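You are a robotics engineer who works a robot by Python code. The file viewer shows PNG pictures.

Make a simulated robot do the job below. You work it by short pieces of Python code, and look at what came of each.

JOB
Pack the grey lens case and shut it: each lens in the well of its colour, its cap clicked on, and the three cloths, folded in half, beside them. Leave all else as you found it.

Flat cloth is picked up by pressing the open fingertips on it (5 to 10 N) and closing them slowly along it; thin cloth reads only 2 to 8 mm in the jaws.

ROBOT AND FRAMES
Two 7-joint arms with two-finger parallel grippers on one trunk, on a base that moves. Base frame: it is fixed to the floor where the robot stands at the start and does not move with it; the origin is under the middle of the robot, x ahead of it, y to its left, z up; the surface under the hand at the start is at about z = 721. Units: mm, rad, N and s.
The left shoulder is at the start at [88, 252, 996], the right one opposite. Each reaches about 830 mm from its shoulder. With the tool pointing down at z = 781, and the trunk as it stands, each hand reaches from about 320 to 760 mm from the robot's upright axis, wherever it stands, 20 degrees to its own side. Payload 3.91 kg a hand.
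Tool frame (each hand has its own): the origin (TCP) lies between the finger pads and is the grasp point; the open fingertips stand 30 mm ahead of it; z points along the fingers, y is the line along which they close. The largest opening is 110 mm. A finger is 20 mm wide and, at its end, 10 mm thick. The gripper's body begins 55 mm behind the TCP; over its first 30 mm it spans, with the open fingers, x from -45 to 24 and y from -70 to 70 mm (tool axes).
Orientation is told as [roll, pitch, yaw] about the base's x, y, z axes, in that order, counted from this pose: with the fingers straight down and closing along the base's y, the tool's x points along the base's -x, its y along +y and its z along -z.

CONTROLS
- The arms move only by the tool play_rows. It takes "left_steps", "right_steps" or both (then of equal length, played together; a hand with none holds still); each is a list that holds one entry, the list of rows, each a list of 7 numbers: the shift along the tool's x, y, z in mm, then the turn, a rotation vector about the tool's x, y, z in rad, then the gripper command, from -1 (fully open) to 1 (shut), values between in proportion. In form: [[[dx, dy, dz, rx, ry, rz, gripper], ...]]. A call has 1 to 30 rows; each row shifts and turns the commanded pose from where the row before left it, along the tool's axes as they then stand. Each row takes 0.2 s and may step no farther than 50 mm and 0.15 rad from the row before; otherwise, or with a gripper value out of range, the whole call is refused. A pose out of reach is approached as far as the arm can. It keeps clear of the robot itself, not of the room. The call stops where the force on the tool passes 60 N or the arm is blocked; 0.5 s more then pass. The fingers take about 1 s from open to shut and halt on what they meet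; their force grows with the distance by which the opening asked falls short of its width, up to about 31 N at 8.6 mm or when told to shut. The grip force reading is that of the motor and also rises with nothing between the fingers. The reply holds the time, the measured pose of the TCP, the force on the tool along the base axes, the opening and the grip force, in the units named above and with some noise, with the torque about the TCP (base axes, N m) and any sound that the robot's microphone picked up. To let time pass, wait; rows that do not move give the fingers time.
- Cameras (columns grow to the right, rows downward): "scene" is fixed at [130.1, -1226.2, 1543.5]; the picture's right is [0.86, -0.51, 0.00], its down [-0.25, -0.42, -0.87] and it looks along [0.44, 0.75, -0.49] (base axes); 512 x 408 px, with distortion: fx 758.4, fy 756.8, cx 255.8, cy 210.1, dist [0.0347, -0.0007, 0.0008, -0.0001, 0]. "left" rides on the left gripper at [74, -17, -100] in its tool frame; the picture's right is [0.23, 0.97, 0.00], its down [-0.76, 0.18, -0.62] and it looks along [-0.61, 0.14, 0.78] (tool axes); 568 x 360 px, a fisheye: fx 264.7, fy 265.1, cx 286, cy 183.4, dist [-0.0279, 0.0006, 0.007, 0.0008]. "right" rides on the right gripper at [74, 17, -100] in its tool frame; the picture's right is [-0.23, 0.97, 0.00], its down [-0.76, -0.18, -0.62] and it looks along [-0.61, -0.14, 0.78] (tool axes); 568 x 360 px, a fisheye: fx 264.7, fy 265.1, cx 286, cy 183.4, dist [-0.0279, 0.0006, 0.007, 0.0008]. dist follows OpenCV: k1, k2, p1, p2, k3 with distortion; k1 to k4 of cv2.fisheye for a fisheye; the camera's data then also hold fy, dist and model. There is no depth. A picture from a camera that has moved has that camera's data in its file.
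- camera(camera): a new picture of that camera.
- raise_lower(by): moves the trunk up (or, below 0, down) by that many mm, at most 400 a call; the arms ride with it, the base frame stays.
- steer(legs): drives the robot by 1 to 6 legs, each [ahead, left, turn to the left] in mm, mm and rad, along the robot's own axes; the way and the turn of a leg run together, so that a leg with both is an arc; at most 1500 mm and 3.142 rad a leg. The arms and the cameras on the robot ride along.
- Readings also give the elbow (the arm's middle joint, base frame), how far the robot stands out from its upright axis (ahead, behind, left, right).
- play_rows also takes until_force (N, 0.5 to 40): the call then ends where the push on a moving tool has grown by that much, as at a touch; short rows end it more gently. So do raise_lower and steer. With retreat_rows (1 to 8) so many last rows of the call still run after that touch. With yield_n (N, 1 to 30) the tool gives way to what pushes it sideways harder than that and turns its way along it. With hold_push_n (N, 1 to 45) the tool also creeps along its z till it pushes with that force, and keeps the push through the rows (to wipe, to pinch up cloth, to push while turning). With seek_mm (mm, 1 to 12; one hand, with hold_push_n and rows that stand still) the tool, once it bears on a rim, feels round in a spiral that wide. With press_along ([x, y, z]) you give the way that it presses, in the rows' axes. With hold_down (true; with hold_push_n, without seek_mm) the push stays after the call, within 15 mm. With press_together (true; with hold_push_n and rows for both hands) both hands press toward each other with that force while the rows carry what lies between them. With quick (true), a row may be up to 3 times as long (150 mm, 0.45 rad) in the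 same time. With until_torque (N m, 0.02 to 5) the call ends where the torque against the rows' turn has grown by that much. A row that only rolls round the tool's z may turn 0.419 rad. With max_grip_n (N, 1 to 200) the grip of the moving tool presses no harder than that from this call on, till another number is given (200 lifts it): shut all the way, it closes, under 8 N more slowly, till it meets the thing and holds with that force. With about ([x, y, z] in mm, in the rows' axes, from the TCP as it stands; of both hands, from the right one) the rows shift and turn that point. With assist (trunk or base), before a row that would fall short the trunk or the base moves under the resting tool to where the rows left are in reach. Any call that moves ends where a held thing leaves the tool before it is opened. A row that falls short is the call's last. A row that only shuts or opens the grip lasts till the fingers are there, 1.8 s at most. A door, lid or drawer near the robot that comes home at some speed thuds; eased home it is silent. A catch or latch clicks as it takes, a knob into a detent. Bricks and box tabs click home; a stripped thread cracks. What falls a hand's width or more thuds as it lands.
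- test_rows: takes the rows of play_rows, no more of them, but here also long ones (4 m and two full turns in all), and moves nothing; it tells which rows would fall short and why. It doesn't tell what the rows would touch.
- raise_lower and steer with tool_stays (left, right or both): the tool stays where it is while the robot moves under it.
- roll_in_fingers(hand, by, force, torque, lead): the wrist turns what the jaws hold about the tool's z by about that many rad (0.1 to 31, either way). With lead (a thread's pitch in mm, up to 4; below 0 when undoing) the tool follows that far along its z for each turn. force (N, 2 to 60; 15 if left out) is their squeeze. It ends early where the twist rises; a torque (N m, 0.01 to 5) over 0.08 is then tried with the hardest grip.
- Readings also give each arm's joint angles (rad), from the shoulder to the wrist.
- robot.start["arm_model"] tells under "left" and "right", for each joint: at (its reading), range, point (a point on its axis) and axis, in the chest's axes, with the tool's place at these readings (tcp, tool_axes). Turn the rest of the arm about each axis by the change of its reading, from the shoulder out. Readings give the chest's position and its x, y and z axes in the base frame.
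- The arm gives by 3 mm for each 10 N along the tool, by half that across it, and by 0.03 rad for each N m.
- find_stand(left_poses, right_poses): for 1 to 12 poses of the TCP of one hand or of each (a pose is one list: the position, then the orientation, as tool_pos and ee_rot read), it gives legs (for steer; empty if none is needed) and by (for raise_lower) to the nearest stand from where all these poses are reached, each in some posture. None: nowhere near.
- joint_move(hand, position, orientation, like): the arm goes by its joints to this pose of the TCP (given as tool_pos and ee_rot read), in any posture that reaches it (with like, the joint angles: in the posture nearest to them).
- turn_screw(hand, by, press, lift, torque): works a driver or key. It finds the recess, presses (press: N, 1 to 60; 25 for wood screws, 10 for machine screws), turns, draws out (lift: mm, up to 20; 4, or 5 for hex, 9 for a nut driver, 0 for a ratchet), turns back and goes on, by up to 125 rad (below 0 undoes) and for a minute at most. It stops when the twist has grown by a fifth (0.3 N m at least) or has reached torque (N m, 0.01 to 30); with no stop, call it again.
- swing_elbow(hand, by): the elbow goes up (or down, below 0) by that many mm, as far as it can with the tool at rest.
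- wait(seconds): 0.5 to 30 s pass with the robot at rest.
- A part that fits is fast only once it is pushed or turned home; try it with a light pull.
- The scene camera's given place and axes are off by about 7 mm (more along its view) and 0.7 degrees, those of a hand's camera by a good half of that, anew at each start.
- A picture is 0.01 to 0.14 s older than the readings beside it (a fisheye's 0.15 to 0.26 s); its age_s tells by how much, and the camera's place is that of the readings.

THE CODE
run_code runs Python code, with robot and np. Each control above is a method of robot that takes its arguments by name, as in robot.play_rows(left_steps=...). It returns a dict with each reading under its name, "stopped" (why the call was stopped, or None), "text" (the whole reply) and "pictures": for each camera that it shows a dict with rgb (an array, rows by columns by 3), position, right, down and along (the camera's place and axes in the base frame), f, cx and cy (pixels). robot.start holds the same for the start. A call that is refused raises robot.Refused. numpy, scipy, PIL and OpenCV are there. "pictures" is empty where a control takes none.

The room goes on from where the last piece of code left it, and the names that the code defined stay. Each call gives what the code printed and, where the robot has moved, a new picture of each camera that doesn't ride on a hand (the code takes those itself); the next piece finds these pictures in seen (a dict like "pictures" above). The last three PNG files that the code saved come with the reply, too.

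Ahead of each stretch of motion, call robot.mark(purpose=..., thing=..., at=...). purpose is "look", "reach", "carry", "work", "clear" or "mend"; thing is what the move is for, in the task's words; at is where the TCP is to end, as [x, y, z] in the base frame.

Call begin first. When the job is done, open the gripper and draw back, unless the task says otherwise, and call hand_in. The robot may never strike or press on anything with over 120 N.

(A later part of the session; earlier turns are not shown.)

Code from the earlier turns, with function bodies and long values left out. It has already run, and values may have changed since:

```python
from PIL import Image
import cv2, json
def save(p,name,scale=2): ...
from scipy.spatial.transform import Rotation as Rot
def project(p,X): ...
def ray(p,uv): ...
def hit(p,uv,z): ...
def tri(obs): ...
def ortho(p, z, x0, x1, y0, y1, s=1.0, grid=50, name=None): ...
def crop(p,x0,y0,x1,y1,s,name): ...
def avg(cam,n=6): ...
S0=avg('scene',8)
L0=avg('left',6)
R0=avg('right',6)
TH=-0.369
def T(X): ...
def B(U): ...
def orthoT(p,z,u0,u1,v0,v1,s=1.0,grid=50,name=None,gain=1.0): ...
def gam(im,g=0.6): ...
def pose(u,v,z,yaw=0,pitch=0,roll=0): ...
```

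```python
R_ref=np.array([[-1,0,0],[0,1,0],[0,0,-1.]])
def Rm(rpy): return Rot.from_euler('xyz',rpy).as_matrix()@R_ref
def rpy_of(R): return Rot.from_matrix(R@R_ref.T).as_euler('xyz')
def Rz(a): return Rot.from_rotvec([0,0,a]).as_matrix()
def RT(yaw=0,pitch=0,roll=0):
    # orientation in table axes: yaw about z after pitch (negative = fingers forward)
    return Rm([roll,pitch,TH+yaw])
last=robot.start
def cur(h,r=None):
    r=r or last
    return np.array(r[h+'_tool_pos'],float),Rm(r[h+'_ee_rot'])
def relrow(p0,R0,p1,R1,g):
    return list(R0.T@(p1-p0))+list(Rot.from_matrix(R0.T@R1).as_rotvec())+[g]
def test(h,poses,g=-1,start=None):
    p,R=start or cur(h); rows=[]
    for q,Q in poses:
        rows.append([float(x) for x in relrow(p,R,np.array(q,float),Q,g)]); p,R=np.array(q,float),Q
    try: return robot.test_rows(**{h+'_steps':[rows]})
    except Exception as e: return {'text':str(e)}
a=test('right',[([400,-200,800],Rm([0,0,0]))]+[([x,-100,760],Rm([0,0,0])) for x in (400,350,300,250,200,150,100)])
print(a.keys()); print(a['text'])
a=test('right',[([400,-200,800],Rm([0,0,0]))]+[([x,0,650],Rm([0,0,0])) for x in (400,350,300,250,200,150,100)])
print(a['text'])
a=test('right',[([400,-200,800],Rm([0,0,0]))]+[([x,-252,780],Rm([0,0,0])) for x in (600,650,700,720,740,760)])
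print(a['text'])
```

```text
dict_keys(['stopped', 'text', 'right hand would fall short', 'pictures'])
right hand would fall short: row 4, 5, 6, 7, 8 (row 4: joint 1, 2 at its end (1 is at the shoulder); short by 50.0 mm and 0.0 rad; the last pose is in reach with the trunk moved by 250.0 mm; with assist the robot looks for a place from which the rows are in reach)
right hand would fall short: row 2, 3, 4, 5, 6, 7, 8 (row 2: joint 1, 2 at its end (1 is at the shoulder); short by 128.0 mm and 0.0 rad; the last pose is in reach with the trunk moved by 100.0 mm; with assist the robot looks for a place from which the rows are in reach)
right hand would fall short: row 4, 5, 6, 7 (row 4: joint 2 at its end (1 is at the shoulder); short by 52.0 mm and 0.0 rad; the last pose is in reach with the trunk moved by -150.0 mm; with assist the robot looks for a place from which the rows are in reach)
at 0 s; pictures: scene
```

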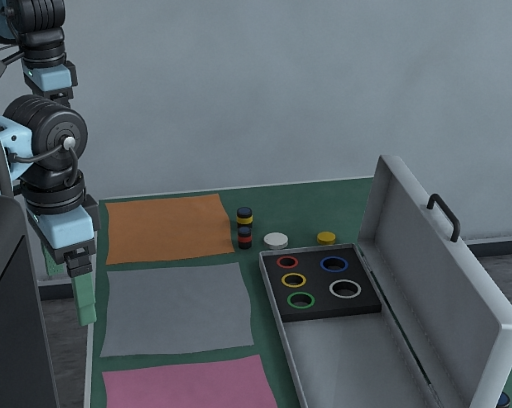

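```python
AM=robot.start['arm_model']
def rotm(ax,a):
    x,y,z=ax; c,s=np.cos(a),np.sin(a); C=1-c
    return np.array([[c+x*x*C,x*y*C-z*s,x*z*C+y*s],[y*x*C+z*s,c+y*y*C,y*z*C-x*s],[z*x*C-y*s,z*y*C+x*s,c+z*z*C]])
MD={}
for h in ('left','right'):
    m=AM[h]; ax=np.array(m['axis']); ax/=np.linalg.norm(ax,axis=1)[:,None]
    MD[h]=dict(q0=np.array(m['at']),rng=np.array(m['range']),pt=np.array(m['point']),ax=ax,tcp=np.array(m['tcp']),R=np.array(m['tool_axes']).T)
def chest(r=None):
    r=r or last
    return np.array(r['chest position'],float),np.array(r['chest axes'],float).T
def fk(h,q,ch=None):
    m=MD[h]; c,C=ch or chest(); R=C.copy(); t=c.copy(); pts=[];axs=[]
    for i in range(7):
        pts.append(R@m['pt'][i]+t); axs.append(R@m['ax'][i])
        Q=rotm(m['ax'][i],q[i]-m['q0'][i]); t=t+R@(m['pt'][i]-Q@m['pt'][i]); R=R@Q
    return R@m['tcp']+t,R@m['R'],np.array(pts),np.array(axs)
for h in ('left','right'):
    p,R,pts,axs=fk(h,last[h+'_joint angles']); print(p,rpy_of(R)*100,pts)
def rv(R):
    a=np.arccos(np.clip((np.trace(R)-1)/2,-1,1)); w=np.array([R[2,1]-R[1,2],R[0,2]-R[2,0],R[1,0]-R[0,1]]); n=np.linalg.norm(w)
    return w/n*a if n>1e-9 else np.zeros(3)
def ik(h,p,R,q,ch=None,it=60,center=0.0):
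    m=MD[h]; q=np.array(q,float); lo,hi=m['rng'][:,0]+0.02,m['rng'][:,1]-0.02; mid=(lo+hi)/2; hw=(hi-lo)/2
    for k in range(it):
        P_,R_,pts,axs=fk(h,q,ch); e=np.r_[(p-P_)/300,rv(R@R_.T)]
        if np.linalg.norm(e)<1e-3 and (center==0 or k>it//2): break
        J=np.vstack([np.cross(axs,P_-pts).T/300,axs.T]); free=np.ones(7,bool)
        for t in range(3):
            Jf=J*free; Ji=Jf.T@np.linalg.inv(Jf@Jf.T+1e-3*np.eye(6)); dq=Ji@e
            if center and k<it*0.6: dq+=(np.eye(7)-Ji@Jf)@(-center*((q-mid)/hw)**5*free)
            nb=((q<=lo)&(dq<0))|((q>=hi)&(dq>0))
            if not (nb&free).any(): break
            free&=~nb
        n=np.abs(dq).max()
        if n>0.4: dq*=0.4/n
        q=np.clip(q+dq,lo,hi)
    P_,R_,pts,axs=fk(h,q,ch)
    return q,np.linalg.norm(p-P_),np.linalg.norm(rv(R@R_.T)),pts
def iks(h,p,R,ch=None,n=25,seed=0):
    rg=np.random.default_rng(seed); m=MD[h]; out=[]
    for i in range(n):
        q,e,a,pts=ik(h,np.array(p,float),R,rg.uniform(m['rng'][:,0],m['rng'][:,1]),ch,80,0.5)
        if e<2 and a<0.01 and not any(np.abs(q-o[0]).max()<0.35 for o in out): out.append((q,pts[3]))
    return out
def margin(h,q): m=MD[h]; return np.minimum(q-m['rng'][:,0],m['rng'][:,1]-q).min()
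np.set_printoptions(precision=2)
for h,p in [('right',[700,-252,780]),('right',[500,-100,760]),('left',[650,200,760]),('left',[400,250,760])]:
    print(h,p)
    for q,e in iks(h,p,Rm([0,0,0])): print('  ',q,e.round(),round(margin(h,q),2))
```

```text
[ 432.4  -42.7 1046.4] [-0.7  0.5  0.5] [[  88.5  182.1  996.5]
 [  88.5  252.1  996.5]
 [ 175.2  261.4 1045. ]
 [ 378.2  253.4 1163. ]
 [ 413.5  162.7 1196.2]
 [ 433.3  -41.4 1236.3]
 [ 433.   -41.7 1181.3]]
[ 312.9 -451.5 1016.2] [0.3 0.7 0.2] [[  88.5 -181.9  996.5]
 [  88.5 -251.9  996.5]
 [  58.  -331.6 1048.3]
 [  14.6 -521.4 1179.7]
 [ 115.  -514.6 1200.8]
 [ 314.3 -452.2 1206.1]
 [ 313.9 -452.  1151.2]]
right [700, -252, 780]
   [ 2.1  -0.38  1.42  0.8  -1.43 -1.59 -0.41] [ 408. -156.  969.] 0.02
   [ 2.17  0.39 -1.61  0.82 -1.56  1.51 -2.71] [ 407. -351.  986.] 0.29
   [ 2.11  0.39 -1.46  0.81  1.46 -1.57  0.42] [ 407. -350.  973.] 0.44
   [ 2.2  -0.38  1.68  0.8   1.49  1.49  2.72] [ 408. -156.  993.] 0.02
right [500, -100, 760]
   [ 2.17  0.51 -1.68  1.82 -1.62  1.46 -1.82] [ 393. -388.  985.] 0.55
   [ 2.12  0.51 -1.62  1.82  1.49 -1.5   1.31] [ 392. -389.  972.] 0.5
left [650, 200, 760]
   [ 2.15  0.47 -1.64  1.18 -1.58  1.47 -2.43] [398. 376. 980.] 0.53
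   [ 2.09  0.47 -1.52  1.18  1.48 -1.53  0.71] [397. 376. 964.] 0.48
   [ 1.62 -0.38  0.47  1.17  2.48  1.99  2.87] [366. 141. 847.] 0.02
left [400, 250, 760]
   [ 2.05  1.07 -1.57  2.31 -1.71  1.52 -1.9 ] [272. 530. 969.] 0.21
   [-0.41  2.23  0.78  2.31 -1.57  1.1  -1.87] [ 290.  502. 1089.] 0.21
   [-0.44  2.22  0.81  2.31  1.57 -1.12  1.27] [ 289.  505. 1084.] 0.21
   [ 2.01  1.07 -1.53  2.31  1.42 -1.54  1.24] [271. 530. 963.] 0.21
at 0 s; pictures: none, as the robot has not moved
```

```python
def brief(r,hs=('left','right')):
    global last
    last={**last,**{k:v for k,v in r.items() if k!='pictures'}}
    print('t',r.get('time'),'stopped:',r['stopped'])
    for h in hs:
        if h+'_tool_pos' in r:
            e=np.array(r[h+'_ee_rot']); 
            print(h,'T',T(r[h+'_tool_pos']).round(1),'rpy',(e-[0,0,TH]).round(3),'F',np.round(T(r[h+'_contact_force']),1),'w',r[h+'_width'],'gf',r[h+'_grasp_force'],'q',np.round(r[h+'_joint angles'],2))
    for l in r['text'].split('\n'):
        if not any(l.startswith(s) for s in ('time','left_','right_','trunk travel','robot x','stands out','chest')): print('  |',l)
    return r
np.set_printoptions(precision=3)
tp=np.array([430,-300,1000.]); tR=Rm([0,0,np.pi/2])
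q,e,a,pts=ik('right',tp,tR,[2.3,0.7,-1.5,2.0,1.5,-1.5,-0.3],None,80,0.3); print(q,e,a,pts[3])
robot.mark(purpose='look',thing='room between the robot and the table',at=list(tp))
r=brief(robot.joint_move(hand='right',position=list(tp),orientation=[0,0,np.pi/2],like=[float(x) for x in q]))
print(r['text'])
R1=avg('right',3); save(R1,'a.png',2.2)
```

```text
[ 2.554  1.065 -1.376  2.007  1.963 -1.941 -0.536] 0.06842077108232597 0.0 [ 261.843 -528.645 1067.238]
t 3.6 stopped: None
left T [ 418.7  115.8 1046.2] rpy [-0.007  0.005  0.374] F [ 0.2  0.1 -0.1] w 109.9 gf 0.1 q [ 2.72  0.09 -1.46  1.48 -1.05  1.75 -1.67]
right T [ 509.1 -124.7 1000.2] rpy [0.   0.   1.94] F [-0.   0.1  0.3] w 109.9 gf 0.1 q [ 2.6   1.07 -1.44  2.    1.97 -1.92 -0.55]
time: 3.6
left_tool_pos: [432.3, -43.0, 1046.2]
left_ee_rot: [-0.007, 0.005, 0.005]
left_contact_force: [0.2, 0.0, -0.1]
left_moment: [0.01, 0.02, 0.0]
left_width: 109.9
left_grasp_force: 0.1
left_joint angles: [2.717, 0.093, -1.463, 1.485, -1.052, 1.747, -1.667]
left_elbow: [377.0, 252.7, 1166.0]
right_tool_pos: [429.9, -299.9, 1000.2]
right_ee_rot: [0.0, 0.0, 1.571]
right_contact_force: [0.0, 0.1, 0.3]
right_moment: [-0.01, 0.0, 0.0]
right_width: 109.9
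right_grasp_force: 0.1
right_joint angles: [2.604, 1.066, -1.438, 2.005, 1.974, -1.918, -0.546]
right_elbow: [257.9, -529.0, 1074.1]
trunk travel left (down, up): [-255.0, 259.0]
robot x, y, heading: [1.2, 0.0, 0.002]
stands out: [500.0, 320.0, 320.0, 600.0]
chest position: [72.3, 0.3, 1008.6]
chest axes: [[0.81, -0.0001, -0.5865], [0.0, 1.0, -0.0002], [0.5865, 0.0002, 0.81]]
at 4 s; pictures: scene, a.png
```

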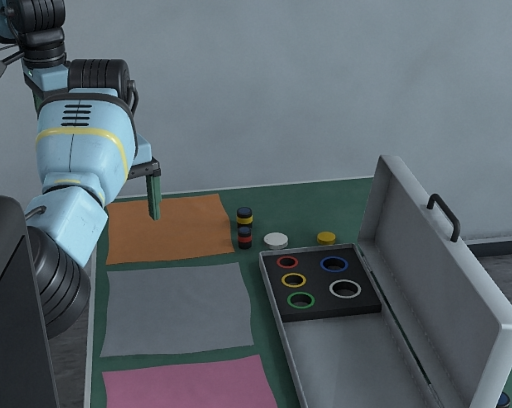

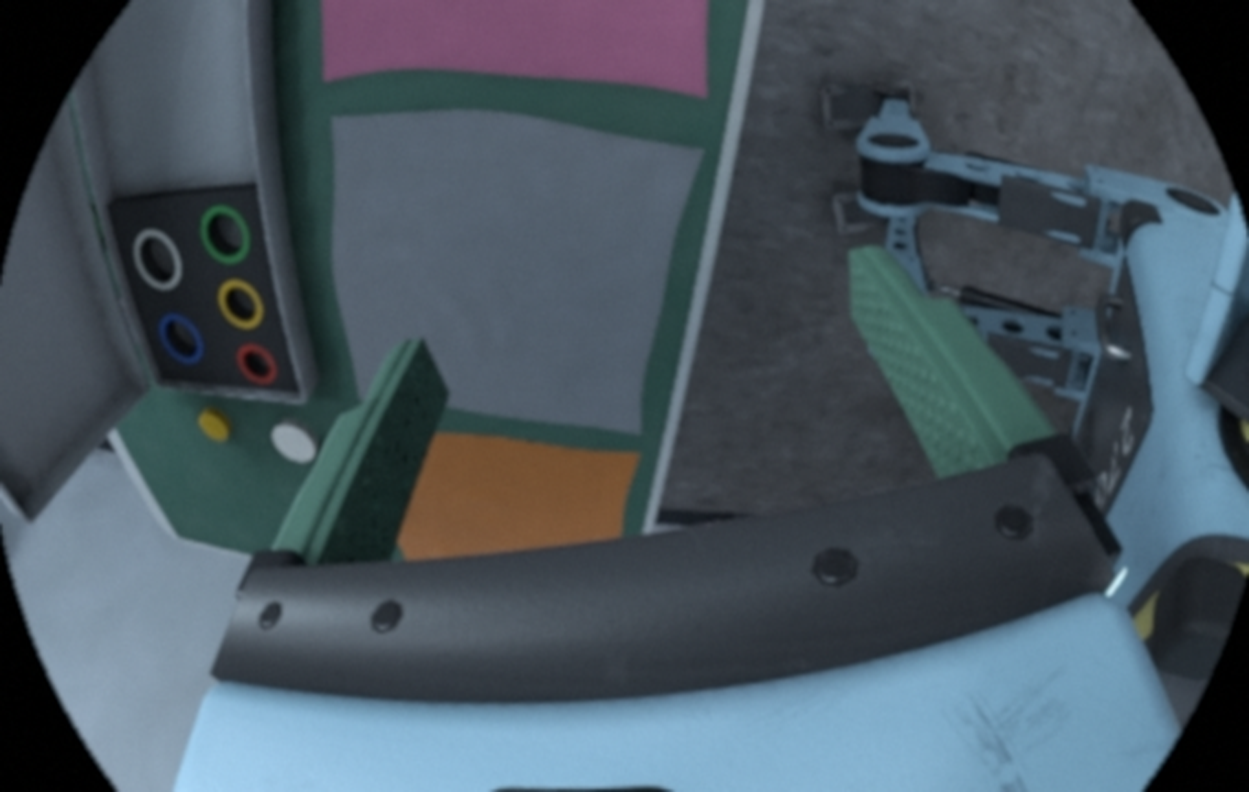

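```python
np.set_printoptions(precision=1)
for nm,uv in dict(toeR=(826,105),toeL=(836,212),kneeR=(858,160),kneeRc=(893,142),hipR=(1130,215),pelvis=(1105,305),chest1=(1150,410),chest2=(1100,500),sh=(1195,370)).items():
    uv=np.array(uv)/2.2; d=ray(R1,uv); o=R1['position']
    print(nm,'z0',hit(R1,uv,0),'y=-130',o+d*(-130-o[1])/d[1],'y=0',o+d*(0-o[1])/d[1])
print('back edge',T(hit(R1,np.array([112,432])/2.2,721)),T(hit(R1,np.array([180,536])/2.2,721)))
orthoT(R1,721,400,1300,-250,550,1.2,50,'a.png',1.2)
crop(gam(R1['rgb'],0.8),350,0,568,300,4,'b.png')
```

```text
toeR z0 [  81.5 -140.4    0. ] y=-130 [  66.7 -130.   -49.1] y=0 [-118.4    0.  -663.8]
toeL z0 [83.6 89.   0. ] y=-130 [ 239.6 -130.   521.5] y=0 [147.   0. 212.]
kneeR z0 [ 26.1 -18.6   0. ] y=-130 [ 147.6 -130.   345.6] y=0 [  5.8   0.  -57.9]
kneeRc z0 [-55.2 -49.7   0. ] y=-130 [  61.  -130.   273.2] y=0 [-127.    0. -169.]
hipR z0 [-792.1  170.1    0. ] y=-130 [-126.4 -130.   607.9] y=0 [-414.7    0.   344.6]
pelvis z0 [-755.8  442.5    0. ] y=-130 [  64.4 -130.   772.3] y=0 [-121.8    0.   596.9]
chest1 z0 [-1172.4   929.4     0. ] y=-130 [ 116.9 -130.   894.9] y=0 [-41.3   0.  785. ]
chest2 z0 [-1097.9  1384.9     0. ] y=-130 [ 203.8 -130.   948.1] y=0 [ 92.1   0.  866.7]
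sh z0 [-1379.2   791.5     0. ] y=-130 [  38.7 -130.   870.5] y=0 [-161.4    0.   747.7]
back edge [1118.9  237.1  721. ] [1089.4  434.8  721. ]
at 4 s; pictures: a.png, b.png
```

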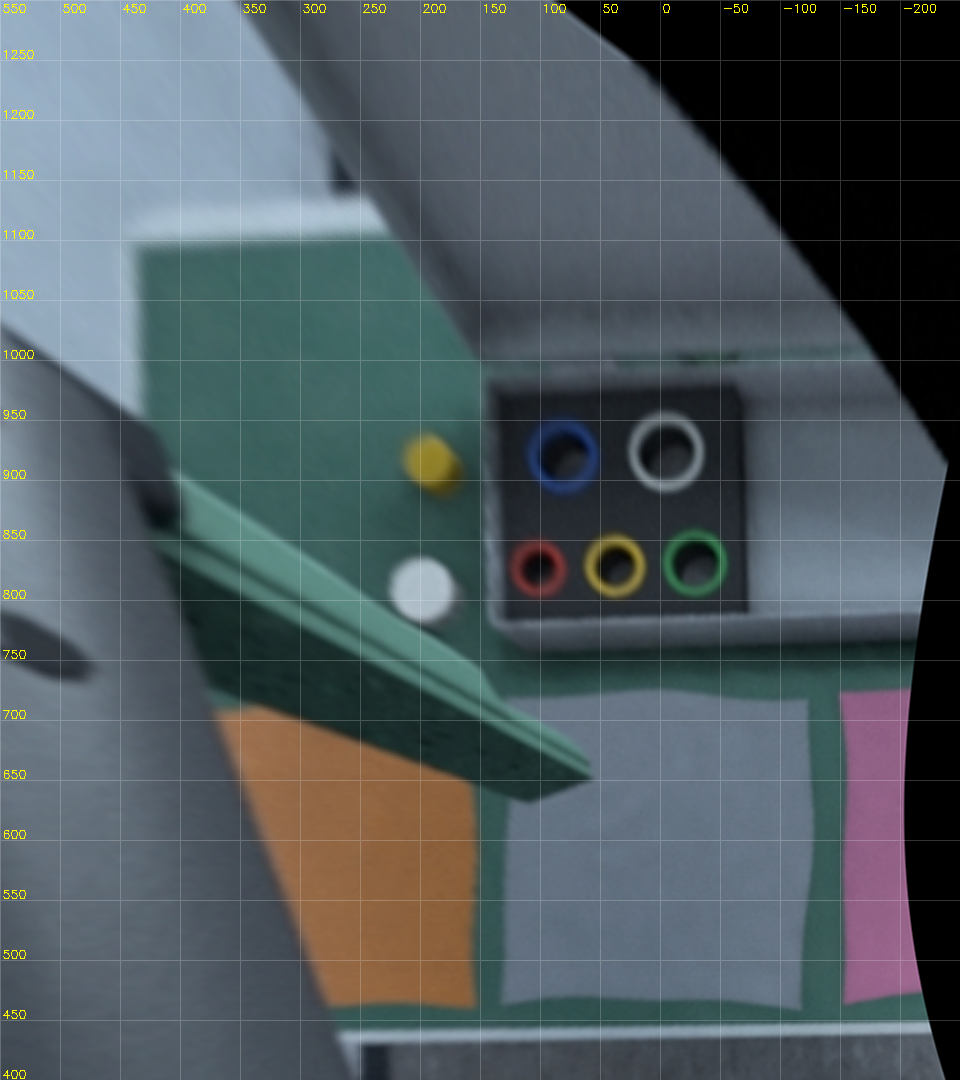

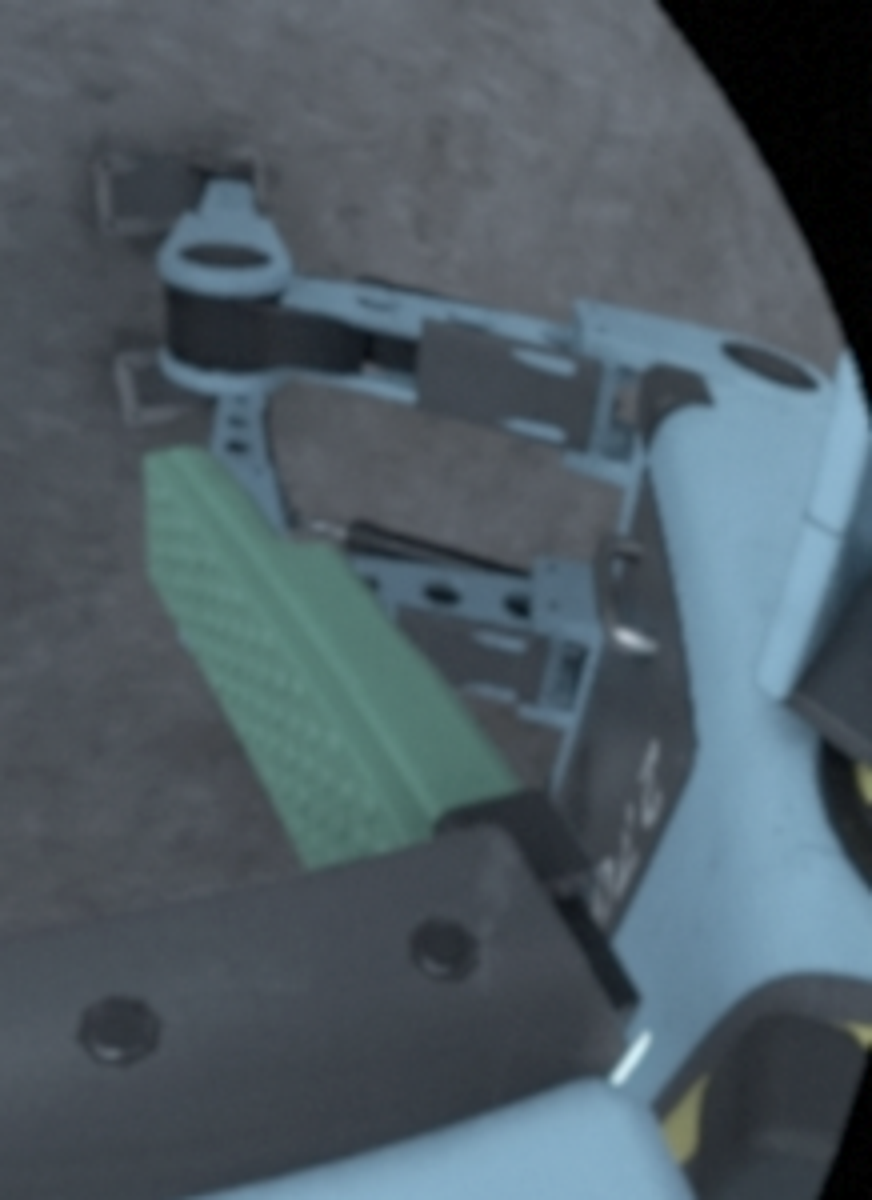

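```python
np.set_printoptions(precision=2)
def leg_to(u,v,head=0.0):
    x,y,h=last['robot x, y, heading']; d=B([u,v,0])[:2]-[x,y]; dt=TH+head-h
    a=h+dt/2; c,s=np.cos(a),np.sin(a); k=1/np.sinc(dt/2/np.pi)
    return [float(k*(c*d[0]+s*d[1])),float(k*(-s*d[0]+c*d[1])),float(dt)]
def where():
    x,y,h=last['robot x, y, heading']; print('robot T',T([x,y,0])[:2],'head',round(h-TH,3),'chest',T(last['chest position']),'out',last['stands out'])
lg=leg_to(290,-30); print(lg)
robot.mark(purpose='reach',thing='lenses',at=list(B([722,-73,1046])))
r=brief(robot.steer(legs=[lg])); where()
L1=avg('left',4); R2=avg('right',4); save(L1,'a.png'); save(R2,'b.png')
```

```text
[279.91437304863103, -83.6703326752173, -0.371]
t 5.5 stopped: None
left T [ 729.9  -74.7 1045.2] rpy [-0.01  0.01  0.  ] F [ 0.5 -0.2 -0.2] w 109.9 gf 0.1 q [ 2.72  0.09 -1.46  1.48 -1.05  1.75 -1.67]
right T [ 727.3 -331.6  998.7] rpy [ 0.   -0.    1.57] F [-0.  -0.2 -0.6] w 109.9 gf 0.1 q [ 2.6   1.07 -1.44  2.    1.97 -1.92 -0.55]
robot T [293.12 -28.81] head 0.001 chest [ 370.07  -31.22 1008.5 ] out [500.0, 320.0, 320.0, 600.0]
at 5 s; pictures: scene, a.png, b.png
```

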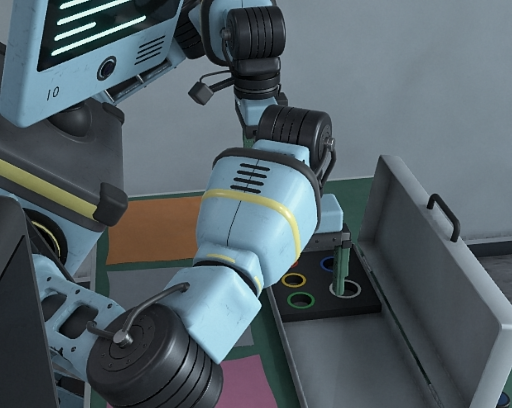

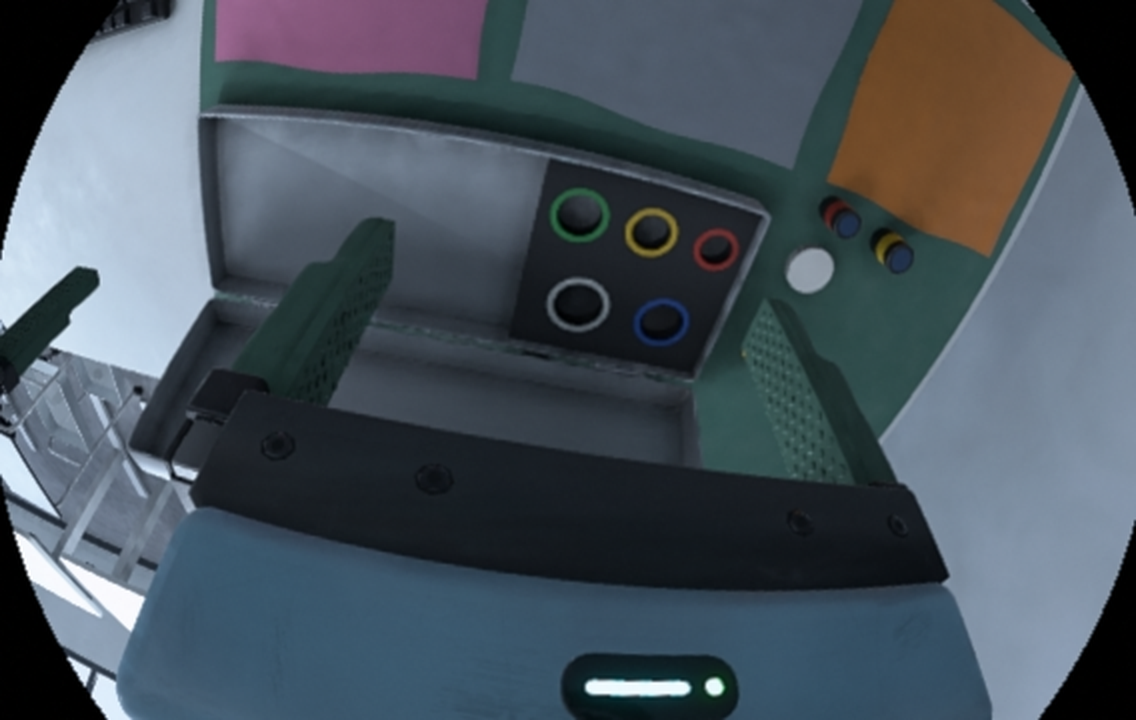

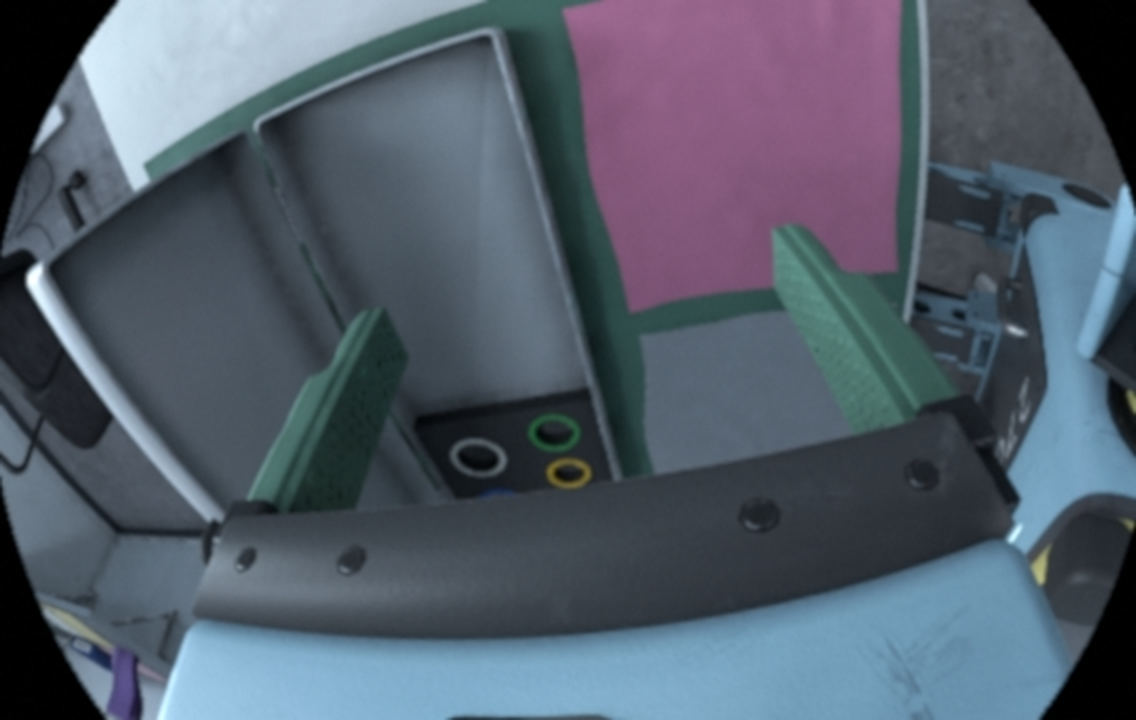

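```python
def hsv(im): return cv2.cvtColor(im,cv2.COLOR_RGB2HSV).astype(float)
def colscore(im,c):
    f=im.astype(float); r,g,b=f[...,0],f[...,1],f[...,2]
    return dict(red=r-(g+b)/2,yellow=(r+g)/2-b,green=g-(r+b)/2,blue=b-(r+g)/2,white=np.minimum(np.minimum(r,g),b))[c]
def sample(img,uv):
    uv=uv.astype(np.float32); sh=uv.shape[:-1]; uv=uv.reshape(-1,1,2)
    from scipy.ndimage import map_coordinates
    return map_coordinates(img,[uv[:,0,1],uv[:,0,0]],order=1,mode='nearest').reshape(sh)
from scipy.optimize import minimize,least_squares
def circ(u,v,z,r,n=48,a0=0,a1=2*np.pi):
    a=np.linspace(a0,a1,n,endpoint=False); return B(np.stack([u+r*np.cos(a),v+r*np.sin(a),np.full(n,z)],1))
def fitring(p,c,u,v,z,r,srch=14):
    img=cv2.GaussianBlur(colscore(p['rgb'],c),(0,0),0.7)
    f=lambda x:-sample(img,project(p,circ(x[0],x[1],z,x[2]))).mean()
    best=min(((f([u+a,v+b,r]),u+a,v+b) for a in range(-srch,srch+1,2) for b in range(-srch,srch+1,2)))
    o=minimize(f,[best[1],best[2],r],method='Nelder-Mead',options=dict(xatol=0.02,fatol=0.01,initial_simplex=np.array([best[1],best[2],r])+np.r_[np.zeros((1,3)),np.eye(3)]))
    return o.x,-o.fun
W0=dict(red=(810,85,18),yellow=(810,22,21),green=(810,-42,23),blue=(900,62,25),white=(900,-22,27))
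obs={}
for nm,p in dict(S0=S0,L0=L0,R1=R1,L1=L1,R2=R2).items():
    for c,(u,v,r_) in W0.items():
        if nm=='L0' and c!='red': continue
        if nm=='R2' and c in('red','blue'): continue
        x,s=fitring(p,c,u,v,750,r_,24); print(nm,c,x,round(s))
        obs.setdefault(c,[]).append((p,project(p,B([x[0],x[1],750]))))
for c in obs:
    X,e=tri(obs[c][1:]); print(c,T(X),e)
orthoT(L1,721,600,1100,-450,450,1.4,50,'a.png',1.3)
```

```text
S0 red [816.98  90.12  17.26] 42
S0 yellow [816.85  28.96  19.44] 53
S0 green [816.21 -33.94  21.6 ] 32
S0 blue [902.86  68.92  23.62] 37
S0 white [902.47 -12.39  25.95] 97
L0 red [789.62  79.34  15.73] 26
R1 red [802.72  78.53  16.51] 42
R1 yellow [804.68  19.61  18.82] 53
R1 green [807.   -42.15  21.06] 33
R1 blue [889.18  59.39  22.81] 41
R1 white [892.66 -19.84  25.52] 84
L1 red [808.21  66.94  16.55] 47
L1 yellow [807.9    9.05  18.6 ] 58
L1 green [807.72 -50.98  20.66] 34
L1 blue [889.71  44.53  22.2 ] 46
L1 white [889.77 -32.18  24.61] 85
R2 yellow [808.94   1.39  18.49] 46
R2 green [808.24 -59.76  20.6 ] 31
R2 white [892.1  -41.28  25.03] 73
red [810.3   79.23 736.84] [array([-0.9,  1.6]), array([ 0.1, -4. ]), array([ 4.2, -0.4])]
yellow [811.22  16.55 740.75] [array([-0.5, -4.2]), array([3. , 0.6]), array([0.6, 1.3])]
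green [811.32 -46.2  741.5 ] [array([ 0.4, -4.2]), array([2.3, 0.7]), array([0.3, 1.8])]
blue [875.51  42.79 767.14] [array([-2.1, -1.9]), array([ 3. , -1.4])]
white [897.07 -25.82 741.28] [array([ 0.5, -5. ]), array([2.5, 1.6]), array([0.9, 2. ])]
at 5 s; pictures: a.png
```

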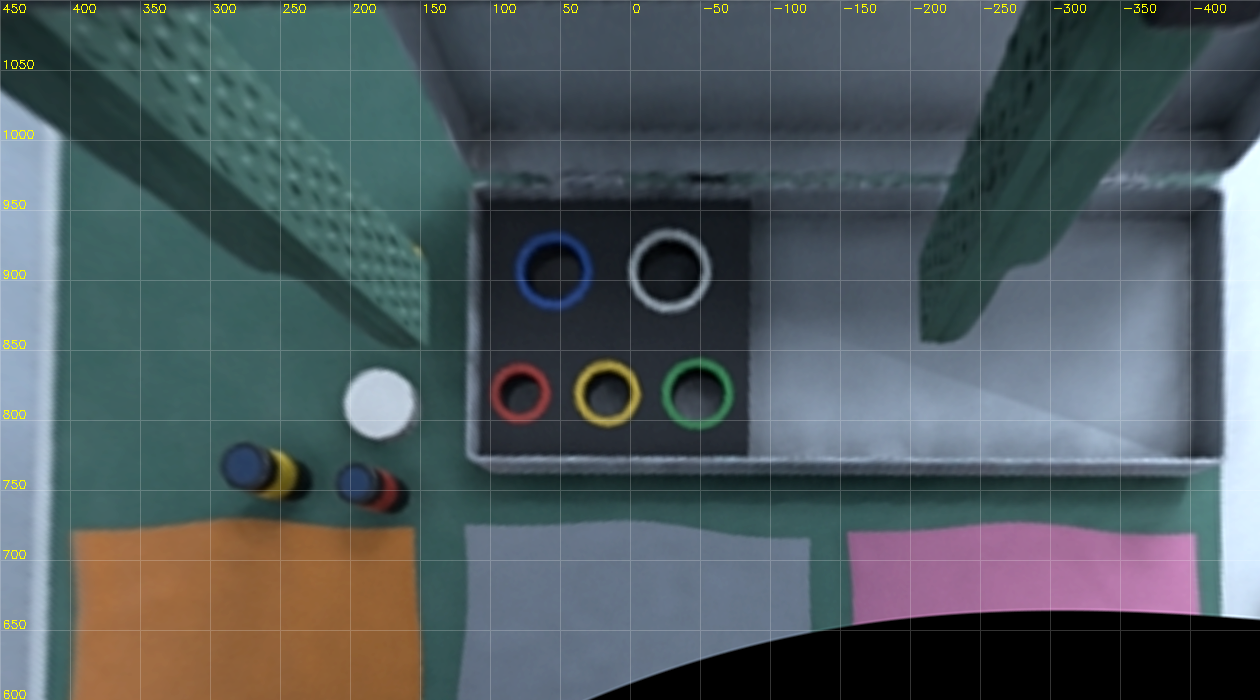

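```python
def gridcrop(p,x0,y0,x1,y1,s,name=None,g=0.75,step=10,pts=None):
    im=gam(p['rgb'] if isinstance(p,dict) else p,g)
    xs=x0+(np.arange(int((x1-x0)*s)))/s; ys=y0+(np.arange(int((y1-y0)*s)))/s
    X,Y=np.meshgrid(xs,ys); im=cv2.remap(im,X.astype(np.float32),Y.astype(np.float32),cv2.INTER_CUBIC); ov=im.copy()
    if step:
        for x in range(int(np.ceil(x0/step))*step,int(x1),step):
            c=int(round((x-x0)*s)); cv2.line(ov,(c,0),(c,im.shape[0]),(255,255,255),1)
            for q in(im,ov): cv2.putText(q,str(x),(c+2,12),0,0.4,(255,255,0),1)
        for y in range(int(np.ceil(y0/step))*step,int(y1),step):
            c=int(round((y-y0)*s)); cv2.line(ov,(0,c),(im.shape[1],c),(255,255,255),1)
            for q in(im,ov): cv2.putText(q,str(y),(2,c-2),0,0.4,(255,255,0),1)
    im=cv2.addWeighted(im,0.87,ov,0.13,0)
    if pts is not None:
        for u in np.array(pts).reshape(-1,2): cv2.circle(im,(int(round((u[0]-x0)*s)),int(round((u[1]-y0)*s))),1,(255,0,255),-1)
    if name: Image.fromarray(im).save(name)
    return im
gridcrop(S0,340,140,512,408,4,'a.png',step=20); gridcrop(R2,0,0,300,300,4,'b.png',step=20); gridcrop(R1,0,60,200,280,5,'c.png',step=20)
```

```text
at 5 s; pictures: a.png, b.png, c.png
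```

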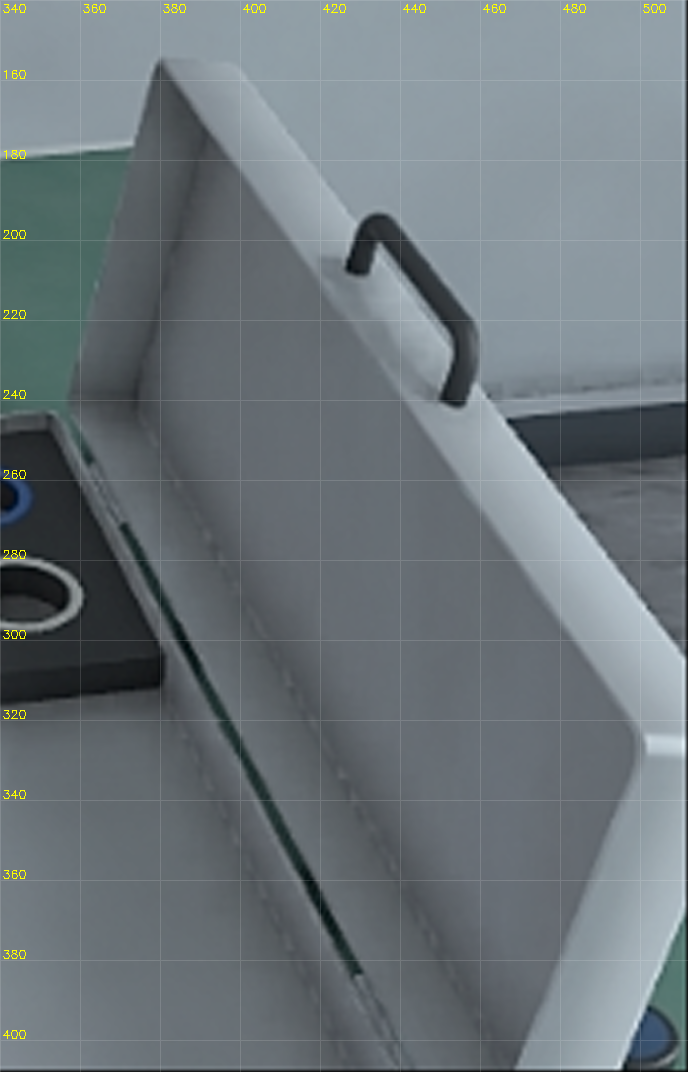

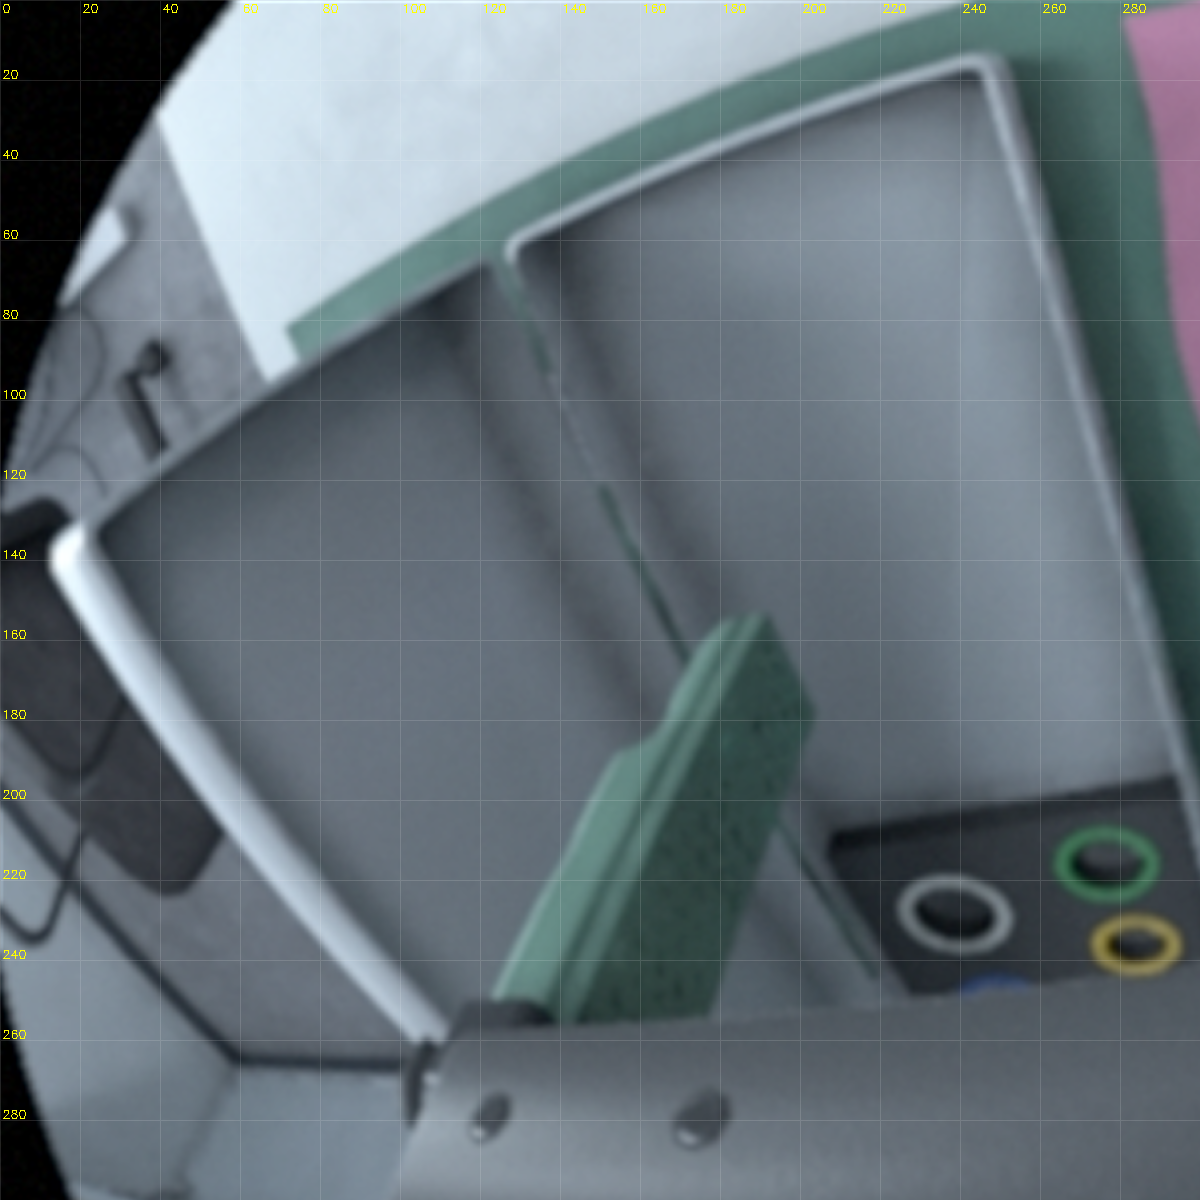

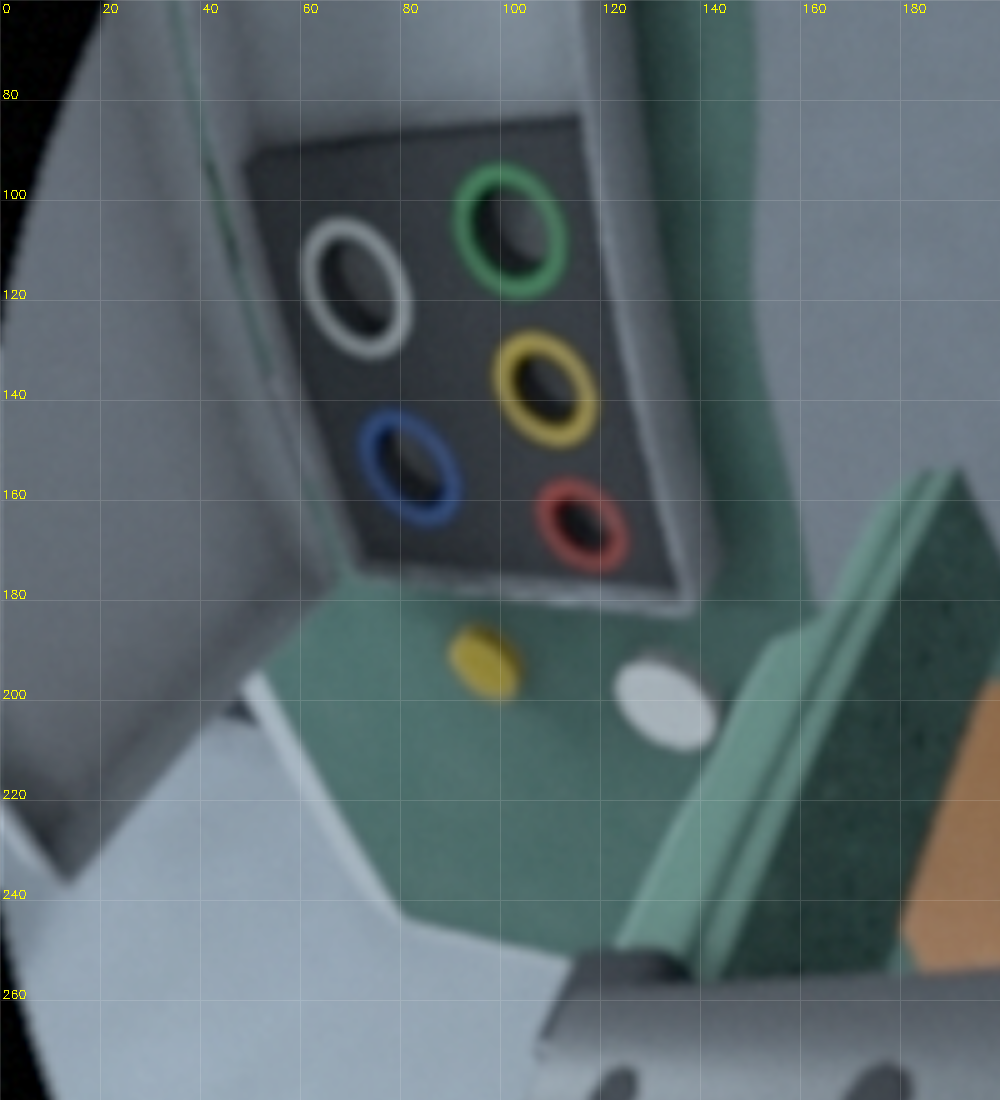

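```python
MNT={'left':dict(t=np.array([74,-17,-100.])),'right':dict(t=np.array([74,17,-100.]))}
for h,p,r0 in (('left',L0,robot.start),('right',R0,robot.start)):
    tp,tR=cur(h,r0); C=np.stack([p['right'],p['down'],p['along']],1)
    MNT[h]['C']=tR.T@C; print(h,tR.T@(p['position']-tp),MNT[h]['C'].T)
def toolcam(h,p):
    q=dict(p); q['position']=MNT[h]['t']; q['right'],q['down'],q['along']=MNT[h]['C'].T; return q
tips=np.array([[sx*10,sy*55,30] for sy in(-1,1) for sx in (1,-1)],float)
for h,p in(('left',L1),('right',R2)):
    uv=project(toolcam(h,p),tips); print(h,uv)
    a=gridcrop(p,150,90,250,210,6,pts=uv); b=gridcrop(p,350,90,450,210,6,pts=uv)
    Image.fromarray(np.hstack([a,b])).save(h+'.png')
```

```text
left [ 73.38 -16.93 -98.92] [[ 0.23  0.97 -0.  ]
 [-0.76  0.18 -0.62]
 [-0.61  0.14  0.78]]
right [  73.6    17.4  -100.05] [[-0.23  0.97 -0.  ]
 [-0.76 -0.18 -0.62]
 [-0.61 -0.14  0.78]]
left [[192.1  112.46]
 [190.6  143.05]
 [378.5  150.8 ]
 [365.99 176.67]]
right [[193.01 151.18]
 [205.54 177.04]
 [379.36 112.71]
 [380.88 143.29]]
at 5 s; pictures: left.png, right.png
```

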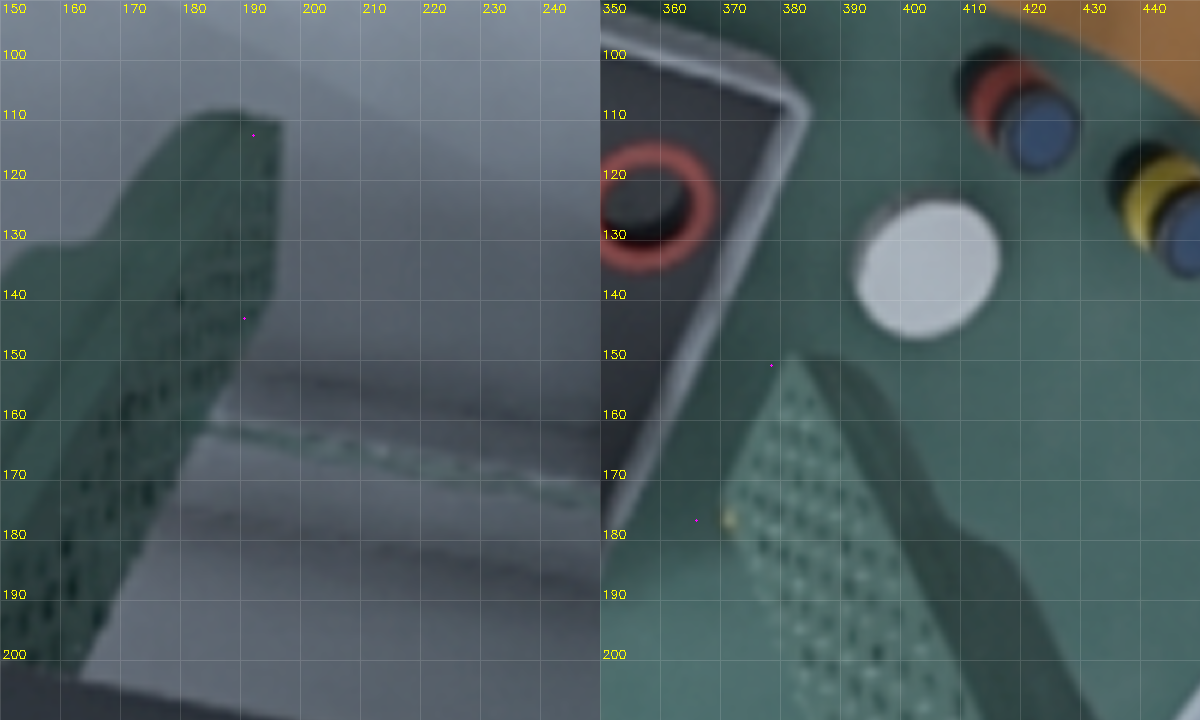

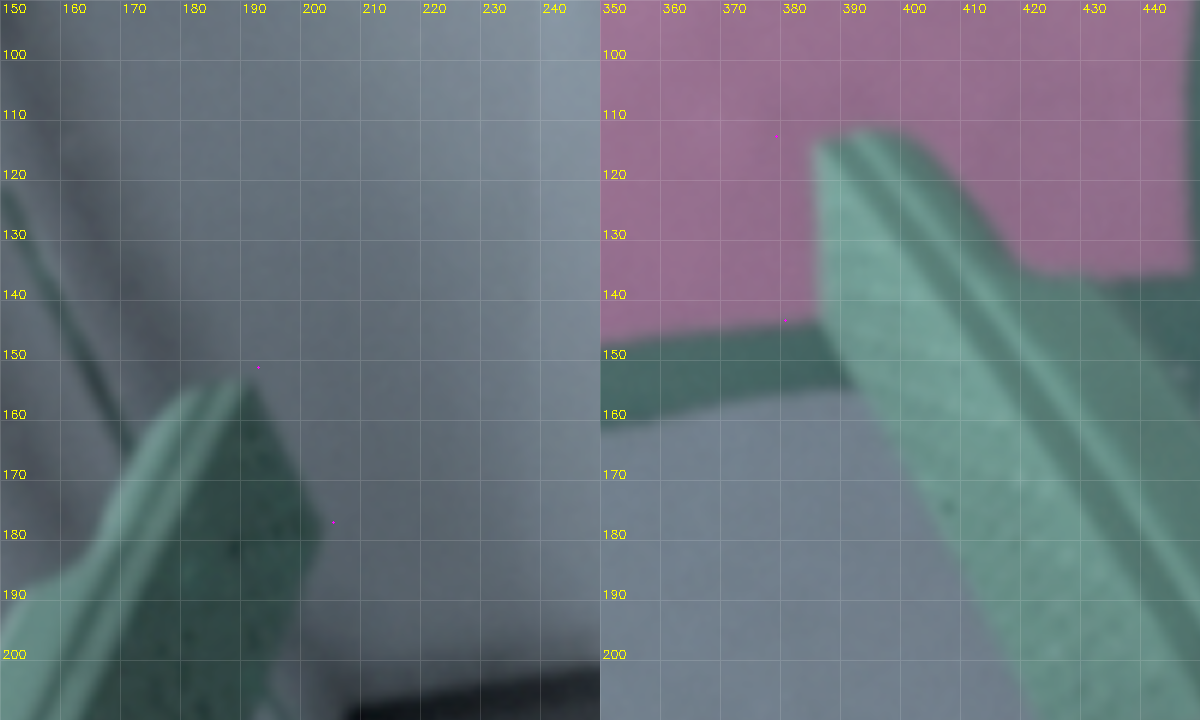

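```python
V=dict(S0=S0,L0=L0,R0=R0,R1=R1,L1=L1,R2=R2); STAND=dict(S0=0,L0=0,R0=0,R1=0,L1=1,R2=1)
CAM={'S':'scene','L':'left','R':'right'}
def corner(p,u,v,su,sv,z=721):
    # cloth lies toward (su,sv) from the corner
    s=2.0; Rr=45
    for it in range(3):
        im=orthoT(p,z,u-Rr,u+Rr,v-Rr,v+Rr,s,0).astype(float); sc=im[...,0]-im[...,1]+0.3*(im[...,2]-im[...,1])
        sc=cv2.GaussianBlur(sc,(0,0),1.5)
        f=lambda U,Vv: sample(sc,np.stack([(v+Rr-Vv)*s,(u+Rr-U)*s],-1))
        ts=np.arange(-14,14,0.25) if it==0 else np.arange(-7,7,0.25); off=np.arange(16,32,3.) if it==0 else np.arange(6,22,2.)
        def edge(y):
            lo,hi=y[:4].mean(),y[-4:].mean(); g=np.gradient(y); i=np.argmax(g); w=np.maximum(g-0.5*g[i],0)*(np.abs(ts-ts[i])<4); return (w*ts).sum()/w.sum(),g[i]
        eu=np.array([edge(f(u+su*ts,v+sv*o+0*ts)) for o in off]); ev=np.array([edge(f(u+su*o+0*ts,v+sv*ts)) for o in off])
        if it==0: du,dv=np.median(eu[:,0]),np.median(ev[:,0])
        else:
            a=np.polyfit(off,eu[:,0],1); b=np.polyfit(off,ev[:,0],1); du,dv=a[1],b[1]
        u+=su*du; v+=sv*dv
    return u,v
CC={'oNL':(462,408,1,-1),'oNR':(462,162,1,1),'oFL':(712,405,-1,-1),'oFR':(715,160,-1,1),
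    'gNL':(465,135,1,-1),'gNR':(460,-112,1,1),'gFL':(718,125,-1,-1),'gFR':(712,-122,-1,1),
    'pNL':(463,-148,1,-1),'pNR':(460,-398,1,1),'pFL':(716,-150,-1,-1),'pFR':(712,-398,-1,1)}
seenC=dict(S0='oNL oNR oFL oFR gNL gNR gFL gFR pNL pFL',L0='oNR oFL oFR gNL gNR gFL gFR pNL pFL pFR',R0='oNL oNR gNL gNR gFR pNL pNR pFL pFR',R1='oNR gNL gNR gFR pNL pFL',L1='oFL oFR gFL gFR pFL pFR',R2='gFR pFL pFR pNL')
OFF=dict(S0=(9,22),L0=(0,0),R0=(0,8),R1=(3,0),L1=(6,-5),R2=(4,-12))
OB=[]
for n,s_ in seenC.items():
    for k in s_.split():
        u,v,su,sv=CC[k]; a=corner(V[n],u+OFF[n][0],v+OFF[n][1],su,sv); print(n,k,np.round(np.array(a)-[u,v],1),end='; ')
        OB.append((n,k,project(V[n],B([a[0],a[1],721])),0.7))
    print()
for c in obs:
    for p,uv in obs[c]:
        n=[k for k in V if V[k] is p][0]; OB.append((n,'w_'+c,uv,0.4))
```

```text
S0 oNL [ 6.  30.9]; S0 oNR [10.  19.2]; S0 oFL [13.8 38.3]; S0 oFR [13.4 25.2]; S0 gNL [ 9.1 22.9]; S0 gNR [ 5.7 14.4]; S0 gFL [13.3 23.5]; S0 gFR [ 9.6 14. ]; S0 pNL [ 6.6 15. ]; S0 pFL [ 9.8 18.5]; 
L0 oNR [ 0.7 -1.1]; L0 oFL [-6.4  0.8]; L0 oFR [-2.7  2.3]; L0 gNL [-0.5  3.3]; L0 gNR [-1.3  1. ]; L0 gFL [-4.1  1.4]; L0 gFR [-3.4  0.9]; L0 pNL [-0.4  2.8]; L0 pFL [-1.9  3. ]; L0 pFR [ 5.3 -1.3]; 
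R0 oNL [-4.9 16.3]; R0 oNR [-0.8  4.9]; R0 gNL [-2.3 11.7]; R0 gNR [-5.9  3.2]; R0 gFR [-2.1 -1.1]; R0 pNL [-5.4  4.9]; R0 pNR [-2.   1.7]; R0 pFL [-1.7  3. ]; R0 pFR [ 0.6 -0.7]; 
R1 oNR [-2.4 -9.2]; R1 gNL [-2.7 -1.6]; R1 gNR [-2.5 -5.9]; R1 gFR [ 5.8 -1.3]; R1 pNL [ 0.4 -4.5]; R1 pFL [7.7 1.5]; 
L1 oFL [ 9.4 -5.4]; L1 oFR [ 8.9 -5.6]; L1 gFL [ 8.1 -6.3]; L1 gFR [ 3.9 -6. ]; L1 pFL [ 4.5 -4.5]; L1 pFR [ 7.4 -5.9]; 
R2 gFR [  1.6 -10.1]; R2 pFL [ 1.9 -5.9]; R2 pFR [  3.3 -12.2]; R2 pNL [-3.6 -2.9];
at 5 s; pictures: none, as the robot has not moved
```

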